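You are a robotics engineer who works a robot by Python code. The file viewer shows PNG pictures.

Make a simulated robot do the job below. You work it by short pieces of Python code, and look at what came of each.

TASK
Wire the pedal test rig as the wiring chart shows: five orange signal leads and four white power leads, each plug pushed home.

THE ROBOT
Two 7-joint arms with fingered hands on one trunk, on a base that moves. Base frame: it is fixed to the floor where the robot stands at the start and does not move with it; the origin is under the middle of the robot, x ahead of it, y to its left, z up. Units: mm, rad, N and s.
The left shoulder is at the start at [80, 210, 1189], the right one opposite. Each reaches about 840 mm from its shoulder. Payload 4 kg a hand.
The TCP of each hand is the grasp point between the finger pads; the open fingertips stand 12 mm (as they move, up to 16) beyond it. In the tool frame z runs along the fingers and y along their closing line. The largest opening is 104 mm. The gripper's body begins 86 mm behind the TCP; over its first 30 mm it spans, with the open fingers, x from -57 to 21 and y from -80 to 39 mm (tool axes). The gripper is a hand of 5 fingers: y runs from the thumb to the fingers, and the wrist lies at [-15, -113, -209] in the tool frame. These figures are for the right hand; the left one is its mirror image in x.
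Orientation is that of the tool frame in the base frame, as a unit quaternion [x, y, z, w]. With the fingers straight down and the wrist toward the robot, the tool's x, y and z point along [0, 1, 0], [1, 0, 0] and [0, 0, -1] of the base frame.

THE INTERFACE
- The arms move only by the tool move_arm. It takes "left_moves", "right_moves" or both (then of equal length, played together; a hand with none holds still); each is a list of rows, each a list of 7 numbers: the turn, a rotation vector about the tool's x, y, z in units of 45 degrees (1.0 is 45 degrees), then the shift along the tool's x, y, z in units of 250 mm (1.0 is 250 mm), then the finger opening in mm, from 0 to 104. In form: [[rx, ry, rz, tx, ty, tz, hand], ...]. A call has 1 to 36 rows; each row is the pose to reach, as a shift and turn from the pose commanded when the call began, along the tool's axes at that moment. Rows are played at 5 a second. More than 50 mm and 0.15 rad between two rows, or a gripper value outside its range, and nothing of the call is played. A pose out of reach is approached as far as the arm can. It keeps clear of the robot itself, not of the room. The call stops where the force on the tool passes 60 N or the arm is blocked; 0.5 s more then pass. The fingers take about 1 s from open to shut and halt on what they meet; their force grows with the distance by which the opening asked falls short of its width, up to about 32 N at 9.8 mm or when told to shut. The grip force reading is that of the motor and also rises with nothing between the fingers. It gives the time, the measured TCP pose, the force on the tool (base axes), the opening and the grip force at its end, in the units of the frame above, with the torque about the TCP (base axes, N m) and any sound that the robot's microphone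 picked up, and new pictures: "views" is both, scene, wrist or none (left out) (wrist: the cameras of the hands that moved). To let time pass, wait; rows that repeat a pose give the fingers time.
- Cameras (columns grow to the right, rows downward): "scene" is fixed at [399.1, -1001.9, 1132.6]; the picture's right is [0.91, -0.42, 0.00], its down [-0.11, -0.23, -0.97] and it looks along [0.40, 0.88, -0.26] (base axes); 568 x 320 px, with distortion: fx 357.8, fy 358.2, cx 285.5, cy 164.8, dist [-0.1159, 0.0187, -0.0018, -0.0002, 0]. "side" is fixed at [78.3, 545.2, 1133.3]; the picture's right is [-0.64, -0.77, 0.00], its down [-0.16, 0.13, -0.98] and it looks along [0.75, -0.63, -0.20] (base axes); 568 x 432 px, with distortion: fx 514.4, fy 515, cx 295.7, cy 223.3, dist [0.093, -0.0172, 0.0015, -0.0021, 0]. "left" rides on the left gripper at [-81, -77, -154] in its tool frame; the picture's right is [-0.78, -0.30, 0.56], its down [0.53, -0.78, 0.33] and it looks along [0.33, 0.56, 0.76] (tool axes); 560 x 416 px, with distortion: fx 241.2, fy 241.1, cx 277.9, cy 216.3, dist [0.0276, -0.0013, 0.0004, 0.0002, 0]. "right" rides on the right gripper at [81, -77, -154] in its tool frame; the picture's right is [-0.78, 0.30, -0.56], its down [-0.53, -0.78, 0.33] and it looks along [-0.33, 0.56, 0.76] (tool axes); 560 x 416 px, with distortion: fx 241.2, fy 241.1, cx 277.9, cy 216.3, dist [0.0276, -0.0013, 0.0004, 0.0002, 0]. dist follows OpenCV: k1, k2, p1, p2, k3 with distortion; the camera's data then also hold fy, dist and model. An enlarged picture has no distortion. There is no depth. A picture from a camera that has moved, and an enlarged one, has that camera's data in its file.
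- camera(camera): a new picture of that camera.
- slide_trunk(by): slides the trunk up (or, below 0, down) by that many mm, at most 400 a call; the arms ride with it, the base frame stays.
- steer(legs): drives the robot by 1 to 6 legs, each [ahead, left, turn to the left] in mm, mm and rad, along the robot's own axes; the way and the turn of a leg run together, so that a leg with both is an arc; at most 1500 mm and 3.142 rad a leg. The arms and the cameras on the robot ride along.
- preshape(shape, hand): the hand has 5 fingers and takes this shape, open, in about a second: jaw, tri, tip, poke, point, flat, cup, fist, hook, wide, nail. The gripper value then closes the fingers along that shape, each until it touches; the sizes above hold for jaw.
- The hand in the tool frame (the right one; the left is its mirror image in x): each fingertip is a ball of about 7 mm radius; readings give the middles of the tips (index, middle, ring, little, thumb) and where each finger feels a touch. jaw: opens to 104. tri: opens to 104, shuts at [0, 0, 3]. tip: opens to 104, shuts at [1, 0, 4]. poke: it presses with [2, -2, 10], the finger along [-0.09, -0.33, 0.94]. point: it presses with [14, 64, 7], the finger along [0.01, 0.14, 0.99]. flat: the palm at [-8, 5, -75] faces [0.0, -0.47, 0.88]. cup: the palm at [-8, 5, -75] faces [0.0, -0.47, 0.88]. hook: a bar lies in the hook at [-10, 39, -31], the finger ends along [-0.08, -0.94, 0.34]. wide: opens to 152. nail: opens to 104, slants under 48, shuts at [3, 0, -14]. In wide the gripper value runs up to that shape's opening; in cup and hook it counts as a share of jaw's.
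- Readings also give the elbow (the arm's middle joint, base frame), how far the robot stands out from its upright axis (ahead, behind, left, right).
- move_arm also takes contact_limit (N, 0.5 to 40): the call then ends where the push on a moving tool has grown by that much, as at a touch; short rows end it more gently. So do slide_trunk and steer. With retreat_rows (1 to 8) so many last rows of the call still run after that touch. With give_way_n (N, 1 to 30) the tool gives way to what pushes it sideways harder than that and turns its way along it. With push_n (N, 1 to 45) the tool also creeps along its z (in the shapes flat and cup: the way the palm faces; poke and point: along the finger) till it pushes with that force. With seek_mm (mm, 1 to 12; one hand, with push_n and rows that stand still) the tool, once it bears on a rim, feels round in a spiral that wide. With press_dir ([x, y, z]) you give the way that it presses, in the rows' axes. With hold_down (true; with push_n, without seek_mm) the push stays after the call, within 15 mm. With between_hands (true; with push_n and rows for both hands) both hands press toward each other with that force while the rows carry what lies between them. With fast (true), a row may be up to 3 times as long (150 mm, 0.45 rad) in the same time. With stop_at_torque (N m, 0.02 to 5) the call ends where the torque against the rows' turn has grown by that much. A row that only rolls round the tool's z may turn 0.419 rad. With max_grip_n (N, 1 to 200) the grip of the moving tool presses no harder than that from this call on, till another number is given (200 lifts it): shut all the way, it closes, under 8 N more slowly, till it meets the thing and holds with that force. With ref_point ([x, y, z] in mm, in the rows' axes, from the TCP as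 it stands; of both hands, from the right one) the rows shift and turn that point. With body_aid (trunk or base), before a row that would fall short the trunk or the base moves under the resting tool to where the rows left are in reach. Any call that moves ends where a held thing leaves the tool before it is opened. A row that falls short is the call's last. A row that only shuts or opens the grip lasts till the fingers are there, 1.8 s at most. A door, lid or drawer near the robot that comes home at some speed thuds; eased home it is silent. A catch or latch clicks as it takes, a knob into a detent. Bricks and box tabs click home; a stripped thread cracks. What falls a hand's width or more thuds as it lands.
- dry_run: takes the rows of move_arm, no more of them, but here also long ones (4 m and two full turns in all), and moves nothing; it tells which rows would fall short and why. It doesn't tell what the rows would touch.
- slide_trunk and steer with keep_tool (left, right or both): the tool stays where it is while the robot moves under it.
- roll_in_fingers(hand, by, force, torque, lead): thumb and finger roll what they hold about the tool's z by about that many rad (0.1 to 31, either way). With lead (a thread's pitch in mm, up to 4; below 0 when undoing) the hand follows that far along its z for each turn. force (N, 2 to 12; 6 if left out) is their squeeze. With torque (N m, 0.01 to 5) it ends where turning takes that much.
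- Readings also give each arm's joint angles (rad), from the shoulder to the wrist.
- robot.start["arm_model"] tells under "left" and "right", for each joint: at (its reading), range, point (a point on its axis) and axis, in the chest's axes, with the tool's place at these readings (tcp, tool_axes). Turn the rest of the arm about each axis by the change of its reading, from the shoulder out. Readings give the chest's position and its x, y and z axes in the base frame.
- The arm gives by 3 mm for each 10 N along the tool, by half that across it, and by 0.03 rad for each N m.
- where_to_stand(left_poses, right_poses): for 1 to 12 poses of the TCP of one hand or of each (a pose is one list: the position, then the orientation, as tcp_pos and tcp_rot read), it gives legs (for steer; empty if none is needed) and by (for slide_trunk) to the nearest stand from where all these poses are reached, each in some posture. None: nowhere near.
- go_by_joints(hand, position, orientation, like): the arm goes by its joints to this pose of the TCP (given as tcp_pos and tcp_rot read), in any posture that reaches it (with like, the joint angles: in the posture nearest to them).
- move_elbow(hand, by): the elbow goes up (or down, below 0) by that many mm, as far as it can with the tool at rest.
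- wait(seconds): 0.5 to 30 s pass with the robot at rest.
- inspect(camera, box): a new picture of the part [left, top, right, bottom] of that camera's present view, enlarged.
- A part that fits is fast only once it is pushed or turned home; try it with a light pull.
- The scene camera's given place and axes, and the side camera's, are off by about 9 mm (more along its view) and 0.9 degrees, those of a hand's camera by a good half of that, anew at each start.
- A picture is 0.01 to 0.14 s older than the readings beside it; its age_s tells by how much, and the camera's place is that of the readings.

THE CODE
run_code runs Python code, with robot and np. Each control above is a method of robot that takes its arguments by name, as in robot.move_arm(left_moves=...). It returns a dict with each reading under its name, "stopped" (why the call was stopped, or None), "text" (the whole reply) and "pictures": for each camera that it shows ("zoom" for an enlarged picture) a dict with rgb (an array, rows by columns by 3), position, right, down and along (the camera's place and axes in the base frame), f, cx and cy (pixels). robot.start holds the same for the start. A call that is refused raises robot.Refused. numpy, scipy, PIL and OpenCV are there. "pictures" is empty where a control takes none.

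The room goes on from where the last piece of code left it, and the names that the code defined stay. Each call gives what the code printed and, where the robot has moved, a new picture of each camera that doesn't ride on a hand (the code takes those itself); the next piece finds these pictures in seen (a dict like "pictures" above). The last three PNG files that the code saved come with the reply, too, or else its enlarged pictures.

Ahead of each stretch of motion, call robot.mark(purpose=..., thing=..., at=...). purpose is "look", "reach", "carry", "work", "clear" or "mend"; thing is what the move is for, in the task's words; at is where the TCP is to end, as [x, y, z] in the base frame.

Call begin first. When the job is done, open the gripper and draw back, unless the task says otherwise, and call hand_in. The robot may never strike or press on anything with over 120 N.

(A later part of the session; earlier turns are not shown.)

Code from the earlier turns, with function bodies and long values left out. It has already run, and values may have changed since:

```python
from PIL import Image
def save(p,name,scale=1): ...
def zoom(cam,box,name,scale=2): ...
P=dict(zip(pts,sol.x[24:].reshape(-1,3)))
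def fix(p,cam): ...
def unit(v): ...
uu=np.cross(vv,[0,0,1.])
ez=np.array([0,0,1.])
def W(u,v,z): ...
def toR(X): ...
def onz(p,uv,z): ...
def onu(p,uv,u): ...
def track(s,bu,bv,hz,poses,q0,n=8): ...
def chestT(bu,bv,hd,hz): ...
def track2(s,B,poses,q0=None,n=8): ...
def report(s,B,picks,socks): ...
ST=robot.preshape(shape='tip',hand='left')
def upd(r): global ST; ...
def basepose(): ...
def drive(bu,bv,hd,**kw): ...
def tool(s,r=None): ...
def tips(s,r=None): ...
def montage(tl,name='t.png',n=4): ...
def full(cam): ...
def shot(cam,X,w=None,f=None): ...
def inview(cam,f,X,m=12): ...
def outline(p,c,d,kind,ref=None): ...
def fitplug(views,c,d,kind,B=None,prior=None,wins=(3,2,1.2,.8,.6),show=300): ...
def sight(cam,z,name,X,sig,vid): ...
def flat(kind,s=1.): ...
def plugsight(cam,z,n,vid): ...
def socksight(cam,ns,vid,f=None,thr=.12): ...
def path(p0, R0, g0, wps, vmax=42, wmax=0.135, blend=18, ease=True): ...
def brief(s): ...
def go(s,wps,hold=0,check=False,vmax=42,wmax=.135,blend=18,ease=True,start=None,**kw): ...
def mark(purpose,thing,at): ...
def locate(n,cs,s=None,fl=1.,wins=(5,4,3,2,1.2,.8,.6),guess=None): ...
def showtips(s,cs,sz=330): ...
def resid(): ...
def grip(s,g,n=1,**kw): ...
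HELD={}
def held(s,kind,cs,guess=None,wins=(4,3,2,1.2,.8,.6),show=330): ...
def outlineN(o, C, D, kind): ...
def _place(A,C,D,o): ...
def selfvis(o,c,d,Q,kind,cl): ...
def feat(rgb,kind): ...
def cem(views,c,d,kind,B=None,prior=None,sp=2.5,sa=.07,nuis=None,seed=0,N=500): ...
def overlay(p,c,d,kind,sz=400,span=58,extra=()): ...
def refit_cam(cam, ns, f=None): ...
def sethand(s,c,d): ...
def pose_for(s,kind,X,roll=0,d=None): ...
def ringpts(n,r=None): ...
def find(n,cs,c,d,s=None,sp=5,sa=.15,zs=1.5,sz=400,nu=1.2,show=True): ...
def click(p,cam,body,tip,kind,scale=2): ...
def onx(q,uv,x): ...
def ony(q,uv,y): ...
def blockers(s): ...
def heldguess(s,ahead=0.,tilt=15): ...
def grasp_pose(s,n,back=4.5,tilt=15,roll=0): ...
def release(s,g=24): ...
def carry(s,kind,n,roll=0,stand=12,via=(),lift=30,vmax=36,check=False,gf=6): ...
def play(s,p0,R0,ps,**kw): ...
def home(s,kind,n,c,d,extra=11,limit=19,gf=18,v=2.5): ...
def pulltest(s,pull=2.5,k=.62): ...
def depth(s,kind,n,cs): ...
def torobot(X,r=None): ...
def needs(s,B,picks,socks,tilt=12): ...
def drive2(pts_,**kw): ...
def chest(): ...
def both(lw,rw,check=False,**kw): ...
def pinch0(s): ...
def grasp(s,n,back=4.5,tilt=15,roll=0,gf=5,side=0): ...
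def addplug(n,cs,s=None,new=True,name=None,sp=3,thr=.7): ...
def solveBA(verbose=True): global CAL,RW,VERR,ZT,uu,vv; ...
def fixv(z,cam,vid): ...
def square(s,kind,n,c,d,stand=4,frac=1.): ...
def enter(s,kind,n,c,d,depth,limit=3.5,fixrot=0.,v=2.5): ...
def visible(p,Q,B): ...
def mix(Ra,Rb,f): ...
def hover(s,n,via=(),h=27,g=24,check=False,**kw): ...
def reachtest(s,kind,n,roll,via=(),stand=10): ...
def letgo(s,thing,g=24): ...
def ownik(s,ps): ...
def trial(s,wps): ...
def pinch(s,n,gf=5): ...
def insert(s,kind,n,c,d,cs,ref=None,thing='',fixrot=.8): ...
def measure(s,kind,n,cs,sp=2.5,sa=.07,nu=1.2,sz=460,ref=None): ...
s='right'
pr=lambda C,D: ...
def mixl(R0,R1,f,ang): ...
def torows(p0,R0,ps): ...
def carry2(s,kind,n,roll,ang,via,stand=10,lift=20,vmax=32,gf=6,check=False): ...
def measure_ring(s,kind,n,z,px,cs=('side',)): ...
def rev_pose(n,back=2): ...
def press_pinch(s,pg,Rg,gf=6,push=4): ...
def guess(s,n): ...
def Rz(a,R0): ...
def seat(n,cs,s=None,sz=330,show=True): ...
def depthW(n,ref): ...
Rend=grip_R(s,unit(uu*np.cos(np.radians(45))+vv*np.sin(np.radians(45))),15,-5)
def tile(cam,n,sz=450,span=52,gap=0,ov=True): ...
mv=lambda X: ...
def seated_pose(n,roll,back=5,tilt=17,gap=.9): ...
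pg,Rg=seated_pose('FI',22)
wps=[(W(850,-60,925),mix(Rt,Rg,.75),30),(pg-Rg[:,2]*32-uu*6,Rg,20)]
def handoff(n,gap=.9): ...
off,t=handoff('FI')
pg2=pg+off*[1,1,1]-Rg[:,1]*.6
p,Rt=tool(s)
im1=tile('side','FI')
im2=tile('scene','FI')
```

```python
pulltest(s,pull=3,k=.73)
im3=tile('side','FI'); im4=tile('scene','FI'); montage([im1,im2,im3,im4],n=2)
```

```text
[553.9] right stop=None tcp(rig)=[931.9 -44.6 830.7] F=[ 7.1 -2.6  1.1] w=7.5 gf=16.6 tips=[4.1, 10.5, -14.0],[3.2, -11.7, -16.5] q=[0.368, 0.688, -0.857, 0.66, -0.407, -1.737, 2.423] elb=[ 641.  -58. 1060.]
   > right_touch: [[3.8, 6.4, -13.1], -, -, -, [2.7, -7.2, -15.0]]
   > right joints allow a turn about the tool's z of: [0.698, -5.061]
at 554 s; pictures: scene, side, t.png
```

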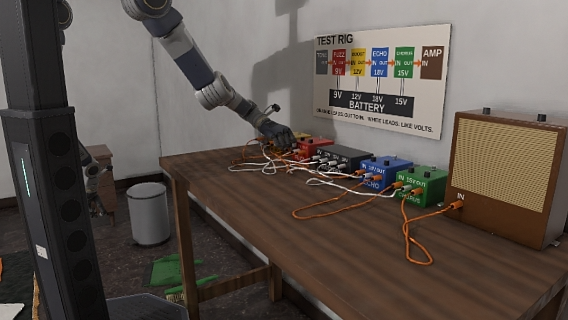

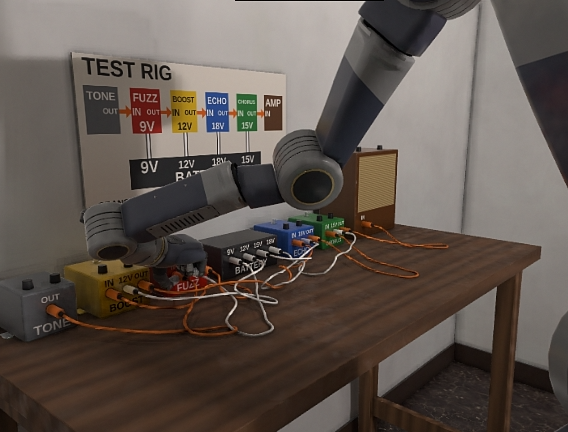

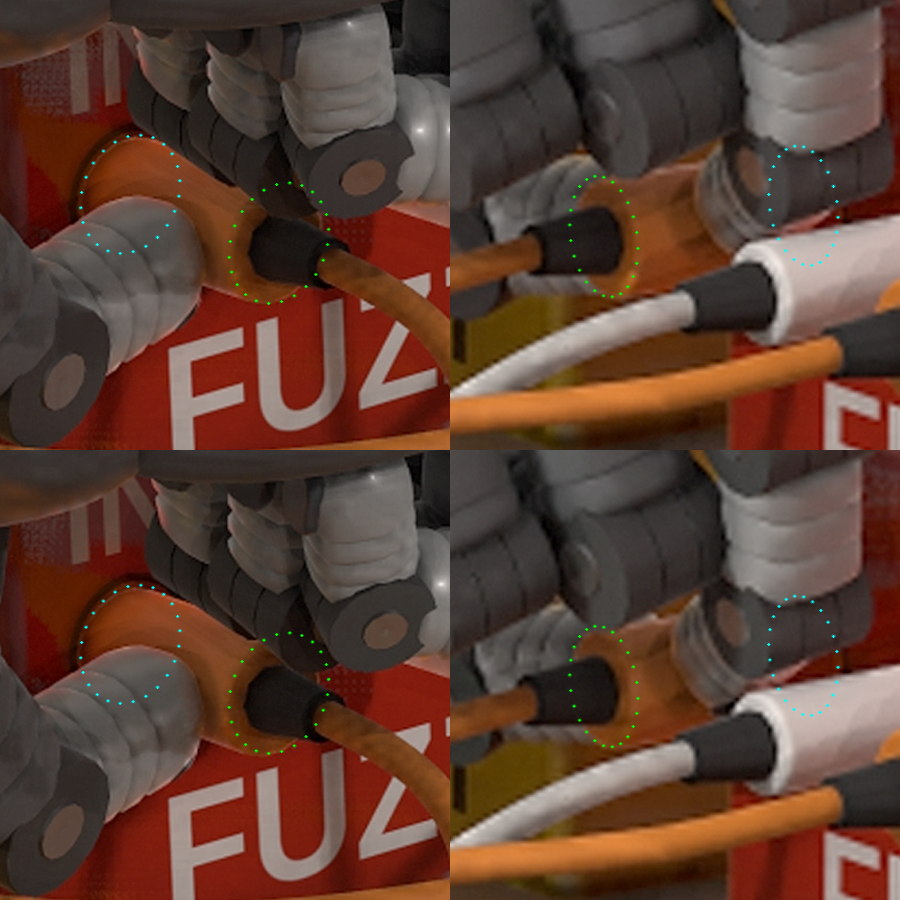

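```python
p,Rt=tool(s); go(s,[(p+uu*4.5,Rt,0)],vmax=3,ease=False)
A=letgo(s,'orange plug in FUZZ IN',g=22); A=(A[0]-uu*4,A[1],22)
pg,Rg=seated_pose('TO',-22,gap=.7)
mark('mend','orange plug in TONE OUT, 1 mm short',pg)
wps=[A,(W(885,60,890),mix(A[1],Rg,.55),22),(pg-Rg[:,2]*32-uu*6,Rg,22)]
p,Rt=tool(s); ps=path(p,Rt,22,wps+[(pg,Rg,22),(pg+uu*12,Rg,22)],45,.14,10); r=robot.dry_run(right_moves=torows(p,Rt,ps)); print(r['text'][:300])
if 'every row is in reach' in r['text']:
    go(s,wps,blend=10,hold=1,vmax=36)
    off,t=handoff('TO',.7); montage([t,tile('side','FI',460),tile('scene','FI',460)],n=3)
    seat('FI',['side','scene'],s,show=False)
```

```text
[554.5] right stop=None tcp(rig)=[934.1 -43.8 829.7] F=[ 2.4 -1.5  1.3] w=7.5 gf=16.6 tips=[4.1, 10.5, -14.0],[2.2, -11.7, -16.3] q=[0.361, 0.696, -0.853, 0.641, -0.401, -1.73, 2.423] elb=[ 640.  -59. 1064.]
   > right_touch: [[3.6, 5.7, -13.2], -, -, -, [2.9, -7.1, -14.7]]
   > right joints allow a turn about the tool's z of: [0.698, -4.887]
[555.8] right stop=None tcp(rig)=[932.8 -44.5 829.5] F=[ 0.5 -0.3 -0.6] w=22.1 gf=0.0 tips=[1.5, 18.7, -13.0],[1.4, -19.2, -14.3] q=[0.36, 0.696, -0.853, 0.637, -0.4, -1.73, 2.424] elb=[ 640.  -59. 1064.]
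   > right joints allow a turn about the tool's z of: [0.698, -4.887]
every row is in reach
right fingertips at the last pose, as now bent (base frame): [[903.0, 316.0, 834.0], [881.0, 323.0, 870.0], [863.0, 320.0, 876.0], [850.0, 320.0, 879.0], [897.0, 350.0, 850.0]]
[558.2] right stop=None tcp(rig)=[915.4 179.7 857.3] F=[-0.3 -0.1 -0.1] w=22.1 gf=0.0 tips=[1.7, 18.1, -12.4],[1.4, -19.2, -14.3] q=[0.161, 0.742, -0.564, 0.895, 0.009, -1.599, 2.538] elb=[ 642.  -17. 1070.]
   > right joints allow a turn about the tool's z of: [0.873, -6.283]
seen by hand camera, offset [-2.21 -1.09  0.14] [1.21]
FI gap 0.15 [0.12 0.02] [0.74 0.56]
at 558 s; pictures: scene, side, t.png
```

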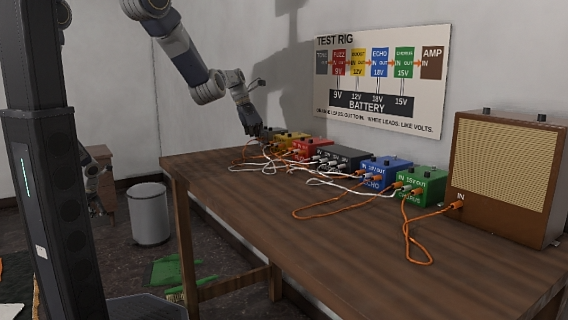

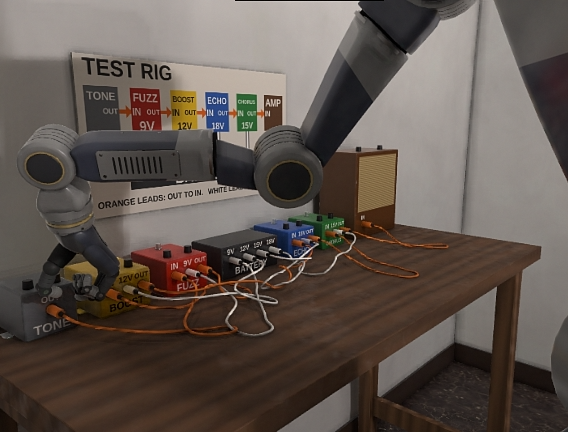

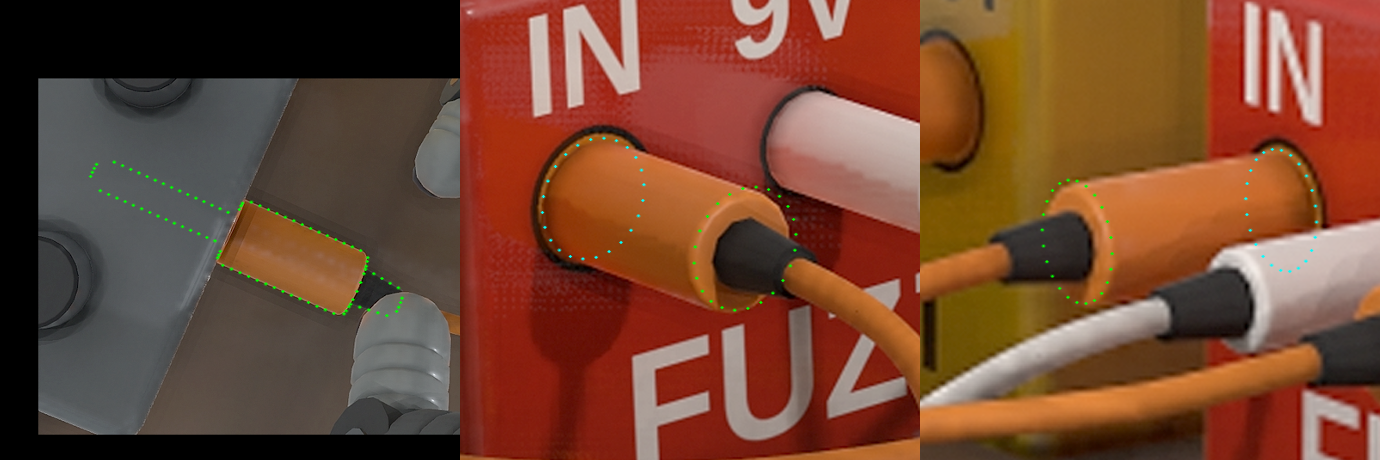

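```python
pg2=pg+off-Rg[:,1]*.3
r=go(s,[(pg2-Rg[:,2]*17,Rg,22),(pg2,Rg,22)],vmax=5,ease=False,blend=2,contact_limit=4,hold=1)
p,Rt=tool(s); HELD[s]=(Rt.T@(P['TO']-uu*14.7-p),Rt.T@uu)
c,d=measure(s,'O','TO',['right','side'],sa=.02,nu=2); Image.open('t.png').save('t0.png')
ch=HELD[s][0]
if not r['stopped'] and abs(ch[1]+1.5)<2.5 and -16<ch[2]<-10.5:
    mark('work','orange plug in TONE OUT, pressed home',P['TO']-uu*18)
    grip(s,0,n=2,max_grip_n=17)
    p,Rt=tool(s)
    play(s,p,Rt,path(p,Rt,0,[(p+uu*12.5,Rt,0)],vmax=2.5,ease=False),contact_limit=19); print('snap' in ST['text'])
    im1=tile('side','TO'); im2=tile('scene','TO'); montage([im1,im2],n=2)
```

```text
[560.0] right stop=None tcp(rig)=[928.9 188.8 828.8] F=[-0.7  0.8  0.9] w=22.1 gf=0.1 tips=[1.7, 18.1, -12.4],[1.4, -19.2, -14.3] q=[0.11, 0.787, -0.548, 0.712, 0.019, -1.464, 2.557] elb=[ 646.   -0. 1078.]
   > right joints allow a turn about the tool's z of: [0.873, -4.538]
in hand [  7.61  -3.83 -11.32] tilt -15.4 skew -1.0
tip-socket (u,v,z) [28.24  1.07  2.04] yaw 0.2 pitch 1.8 {0: array([ 0.96, -1.27])} [1.13 1.09]
[561.7] right stop=None tcp(rig)=[928.9 188.5 828.8] F=[-0.6 -0.5  0.8] w=7.0 gf=17.5 tips=[4.2, 8.6, -13.8],[3.0, -13.7, -14.7] q=[0.11, 0.787, -0.548, 0.712, 0.019, -1.463, 2.557] elb=[ 646.   -0. 1078.]
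   > right_touch: [[3.5, 4.4, -13.2], -, -, -, [2.0, -9.5, -14.9]]
   > right joints allow a turn about the tool's z of: [0.873, -4.538]
[563.3] right stop=None tcp(rig)=[933.5 188.9 827.7] F=[-17.2  -1.1   3.3] w=7.1 gf=17.2 tips=[3.8, 8.3, -14.0],[0.1, -14.0, -16.6] q=[0.096, 0.82, -0.541, 0.646, 0.028, -1.44, 2.552] elb=[ 654.    7. 1082.]
   > right_touch: [[3.0, 5.3, -14.1], -, -, -, [0.2, -7.5, -14.4]]
   > right joints allow a turn about the tool's z of: [0.698, -4.014]
False
at 563 s; pictures: scene, side, t0.png, t.png
```

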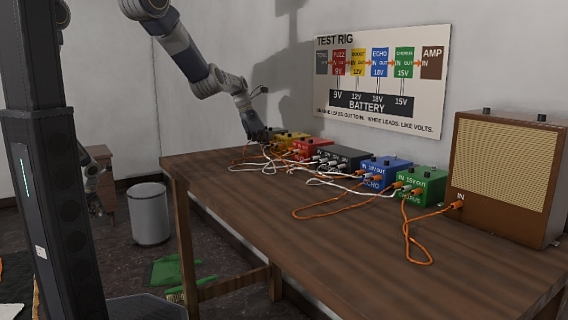

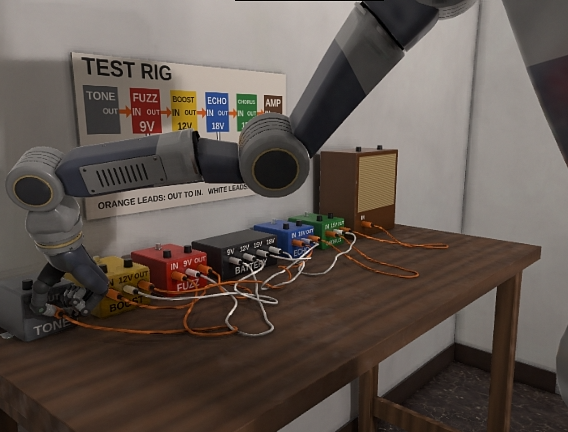

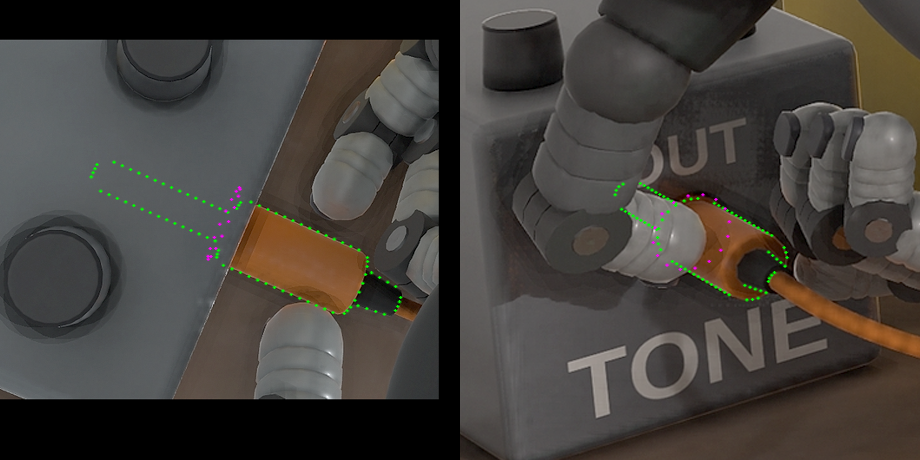

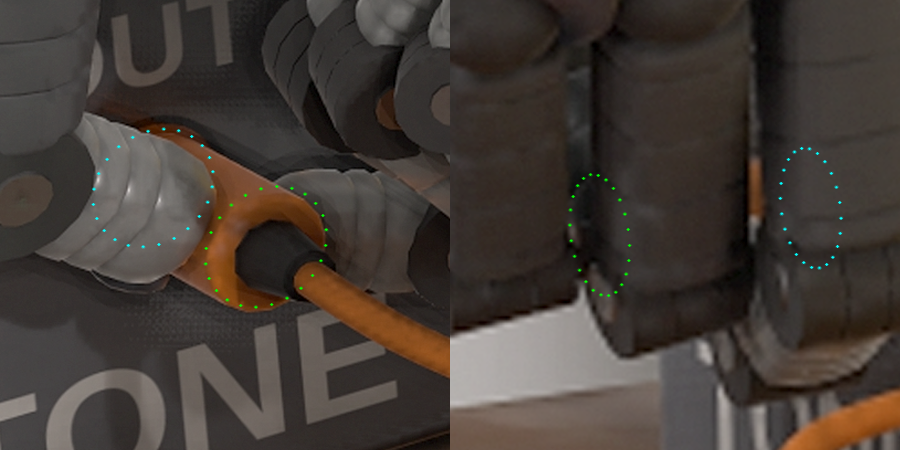

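```python
pulltest(s,pull=2.5,k=.66)
Xend=W(740,20,1000)
A=letgo(s,'orange plug in TONE OUT',g=24); A=(A[0]-uu*4,A[1],24)
wps=[A,(W(850,130,915),mix(A[1],Rend,.35),45),(Xend,Rend,70)]
trial(s,wps)
mark('clear','finished rig',Xend)
go(s,wps,blend=10)
T=[]
for n in ['TO','BI','BP','BO','FI','FP','FO','V9','V12','V15','V18','EI','EP','EO','CI','CP','CO','AI']:
    seat(n,['side','scene'],s,sz=230,show=False)
montage([tile('side',n) for n in ('TO','FI','BO')]+[tile('scene',n) for n in ('TO','FI','BO')],n=3)
zoom('side',[0,200,460,350],'ts',2)
```

```text
[564.5] right stop=None tcp(rig)=[931.  189.3 829.1] F=[ 2.8 -0.3  0. ] w=6.7 gf=17.0 tips=[3.6, 9.1, -13.5],[2.0, -12.7, -14.0] q=[0.108, 0.789, -0.543, 0.71, 0.014, -1.463, 2.555] elb=[ 644.    4. 1078.]
   > right_touch: [[2.9, 4.9, -13.2], -, -, -, [2.6, -8.8, -14.1]]
   > right joints allow a turn about the tool's z of: [0.873, -4.538]
[566.0] right stop=None tcp(rig)=[928.2 189.6 828.8] F=[-0.6 -0.3 -0.6] w=23.1 gf=0.2 tips=[1.8, 19.0, -13.0],[2.5, -20.0, -14.4] q=[0.106, 0.787, -0.543, 0.71, 0.016, -1.464, 2.557] elb=[ 646.    3. 1080.]
   > right joints allow a turn about the tool's z of: [0.873, -4.538]
9 every row is in reach

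own ik [ 0.34  0.01 -0.38  2.25 -0.52 -1.86  1.23] 0.0 0.15 elbow [ 442.  -85. 1002.] wrist [ 624.   39. 1207.]
[568.4] right stop=None tcp(rig)=[741.5  19.5 999.5] F=[ 0.8 -1.2  0.7] w=69.7 gf=0.0 tips=[0.0, 43.2, 2.2],[-0.3, -42.8, 1.3] q=[0.796, -0.005, -0.859, 2.262, -0.543, -1.859, 1.23] elb=[ 443.  -84. 1002.]
   > right joints allow a turn about the tool's z of: [0.0, -2.443]
TO gap 0.06 [ 0.13 -0.22] [1.17 1.09]
BI gap -0.11 [ 0.11 -0.1 ] [0.6  0.71]
BP gap 0.13 [0.07 0.37] [1.71 1.21]
BO gap -0.05 [-0.14  0.01] [0.81 0.67]
FI gap 0.16 [ 0.15 -0.07] [0.94 0.59]
FP gap 0.18 [-0.06 -0.11] [1.68 1.26]
FO gap -0.12 [0.06 0.08] [0.92 0.89]
V9 gap -0.29 [ 0.15 -0.21] [1.51 1.57]
V12 gap -0.07 [ 0.32 -0.5 ] [1.49 1.53]
V15 gap -0.11 [ 0.23 -0.11] [1.58 1.48]
V18 gap 0.38 [-0.1 -0.8] [1.52 1.42]
EI gap -0.12 [ 0.04 -0.07] [1.37 1.33]
EP gap -0.05 [0.21 0.02] [1.3  1.48]
EO gap 0.04 [-0.04  0.12] [1.08 1.46]
CI gap -0.04 [ 0.15 -0.03] [1.1 1.3]
CP gap -0.05 [-0.    0.51] [1.27 1.49]
CO gap -0.1 [0.05 0.01] [0.84 1.15]
AI gap 0.12 [0.08 0.14] [0.89 1.01]
at 568 s; pictures: scene, side, t.png, ts.png
```

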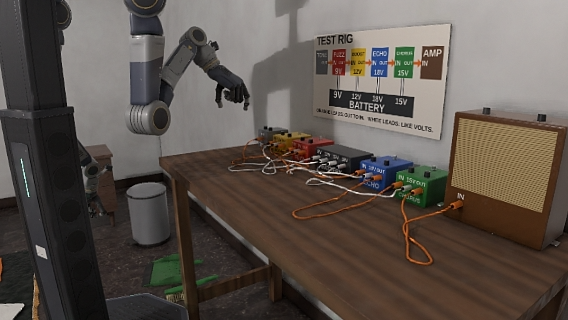

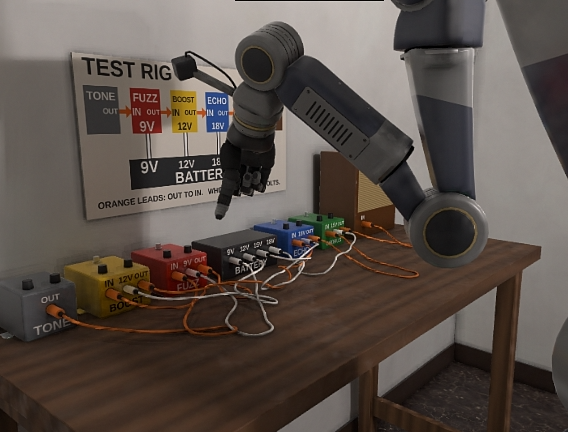

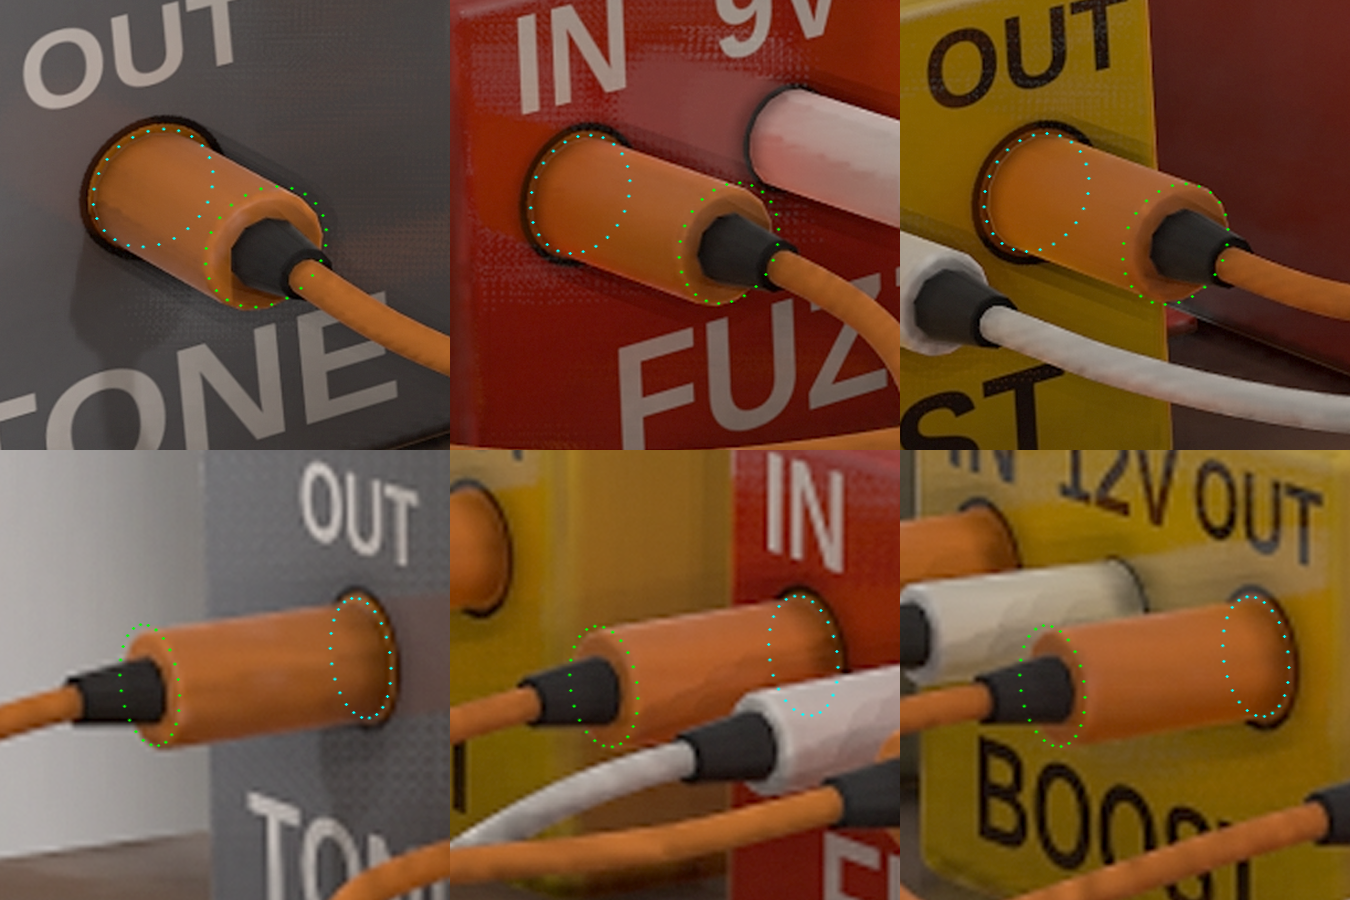

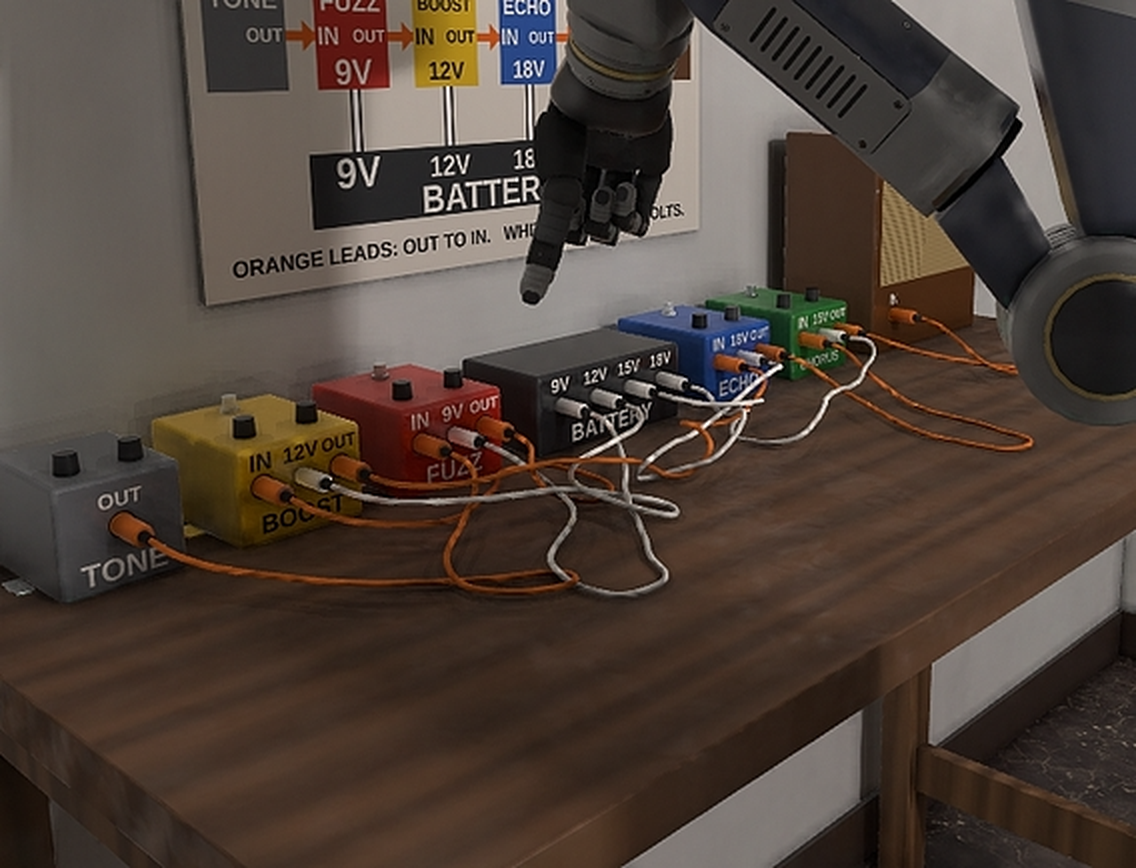

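Request:
hand_in()

```text
Handed in.
```

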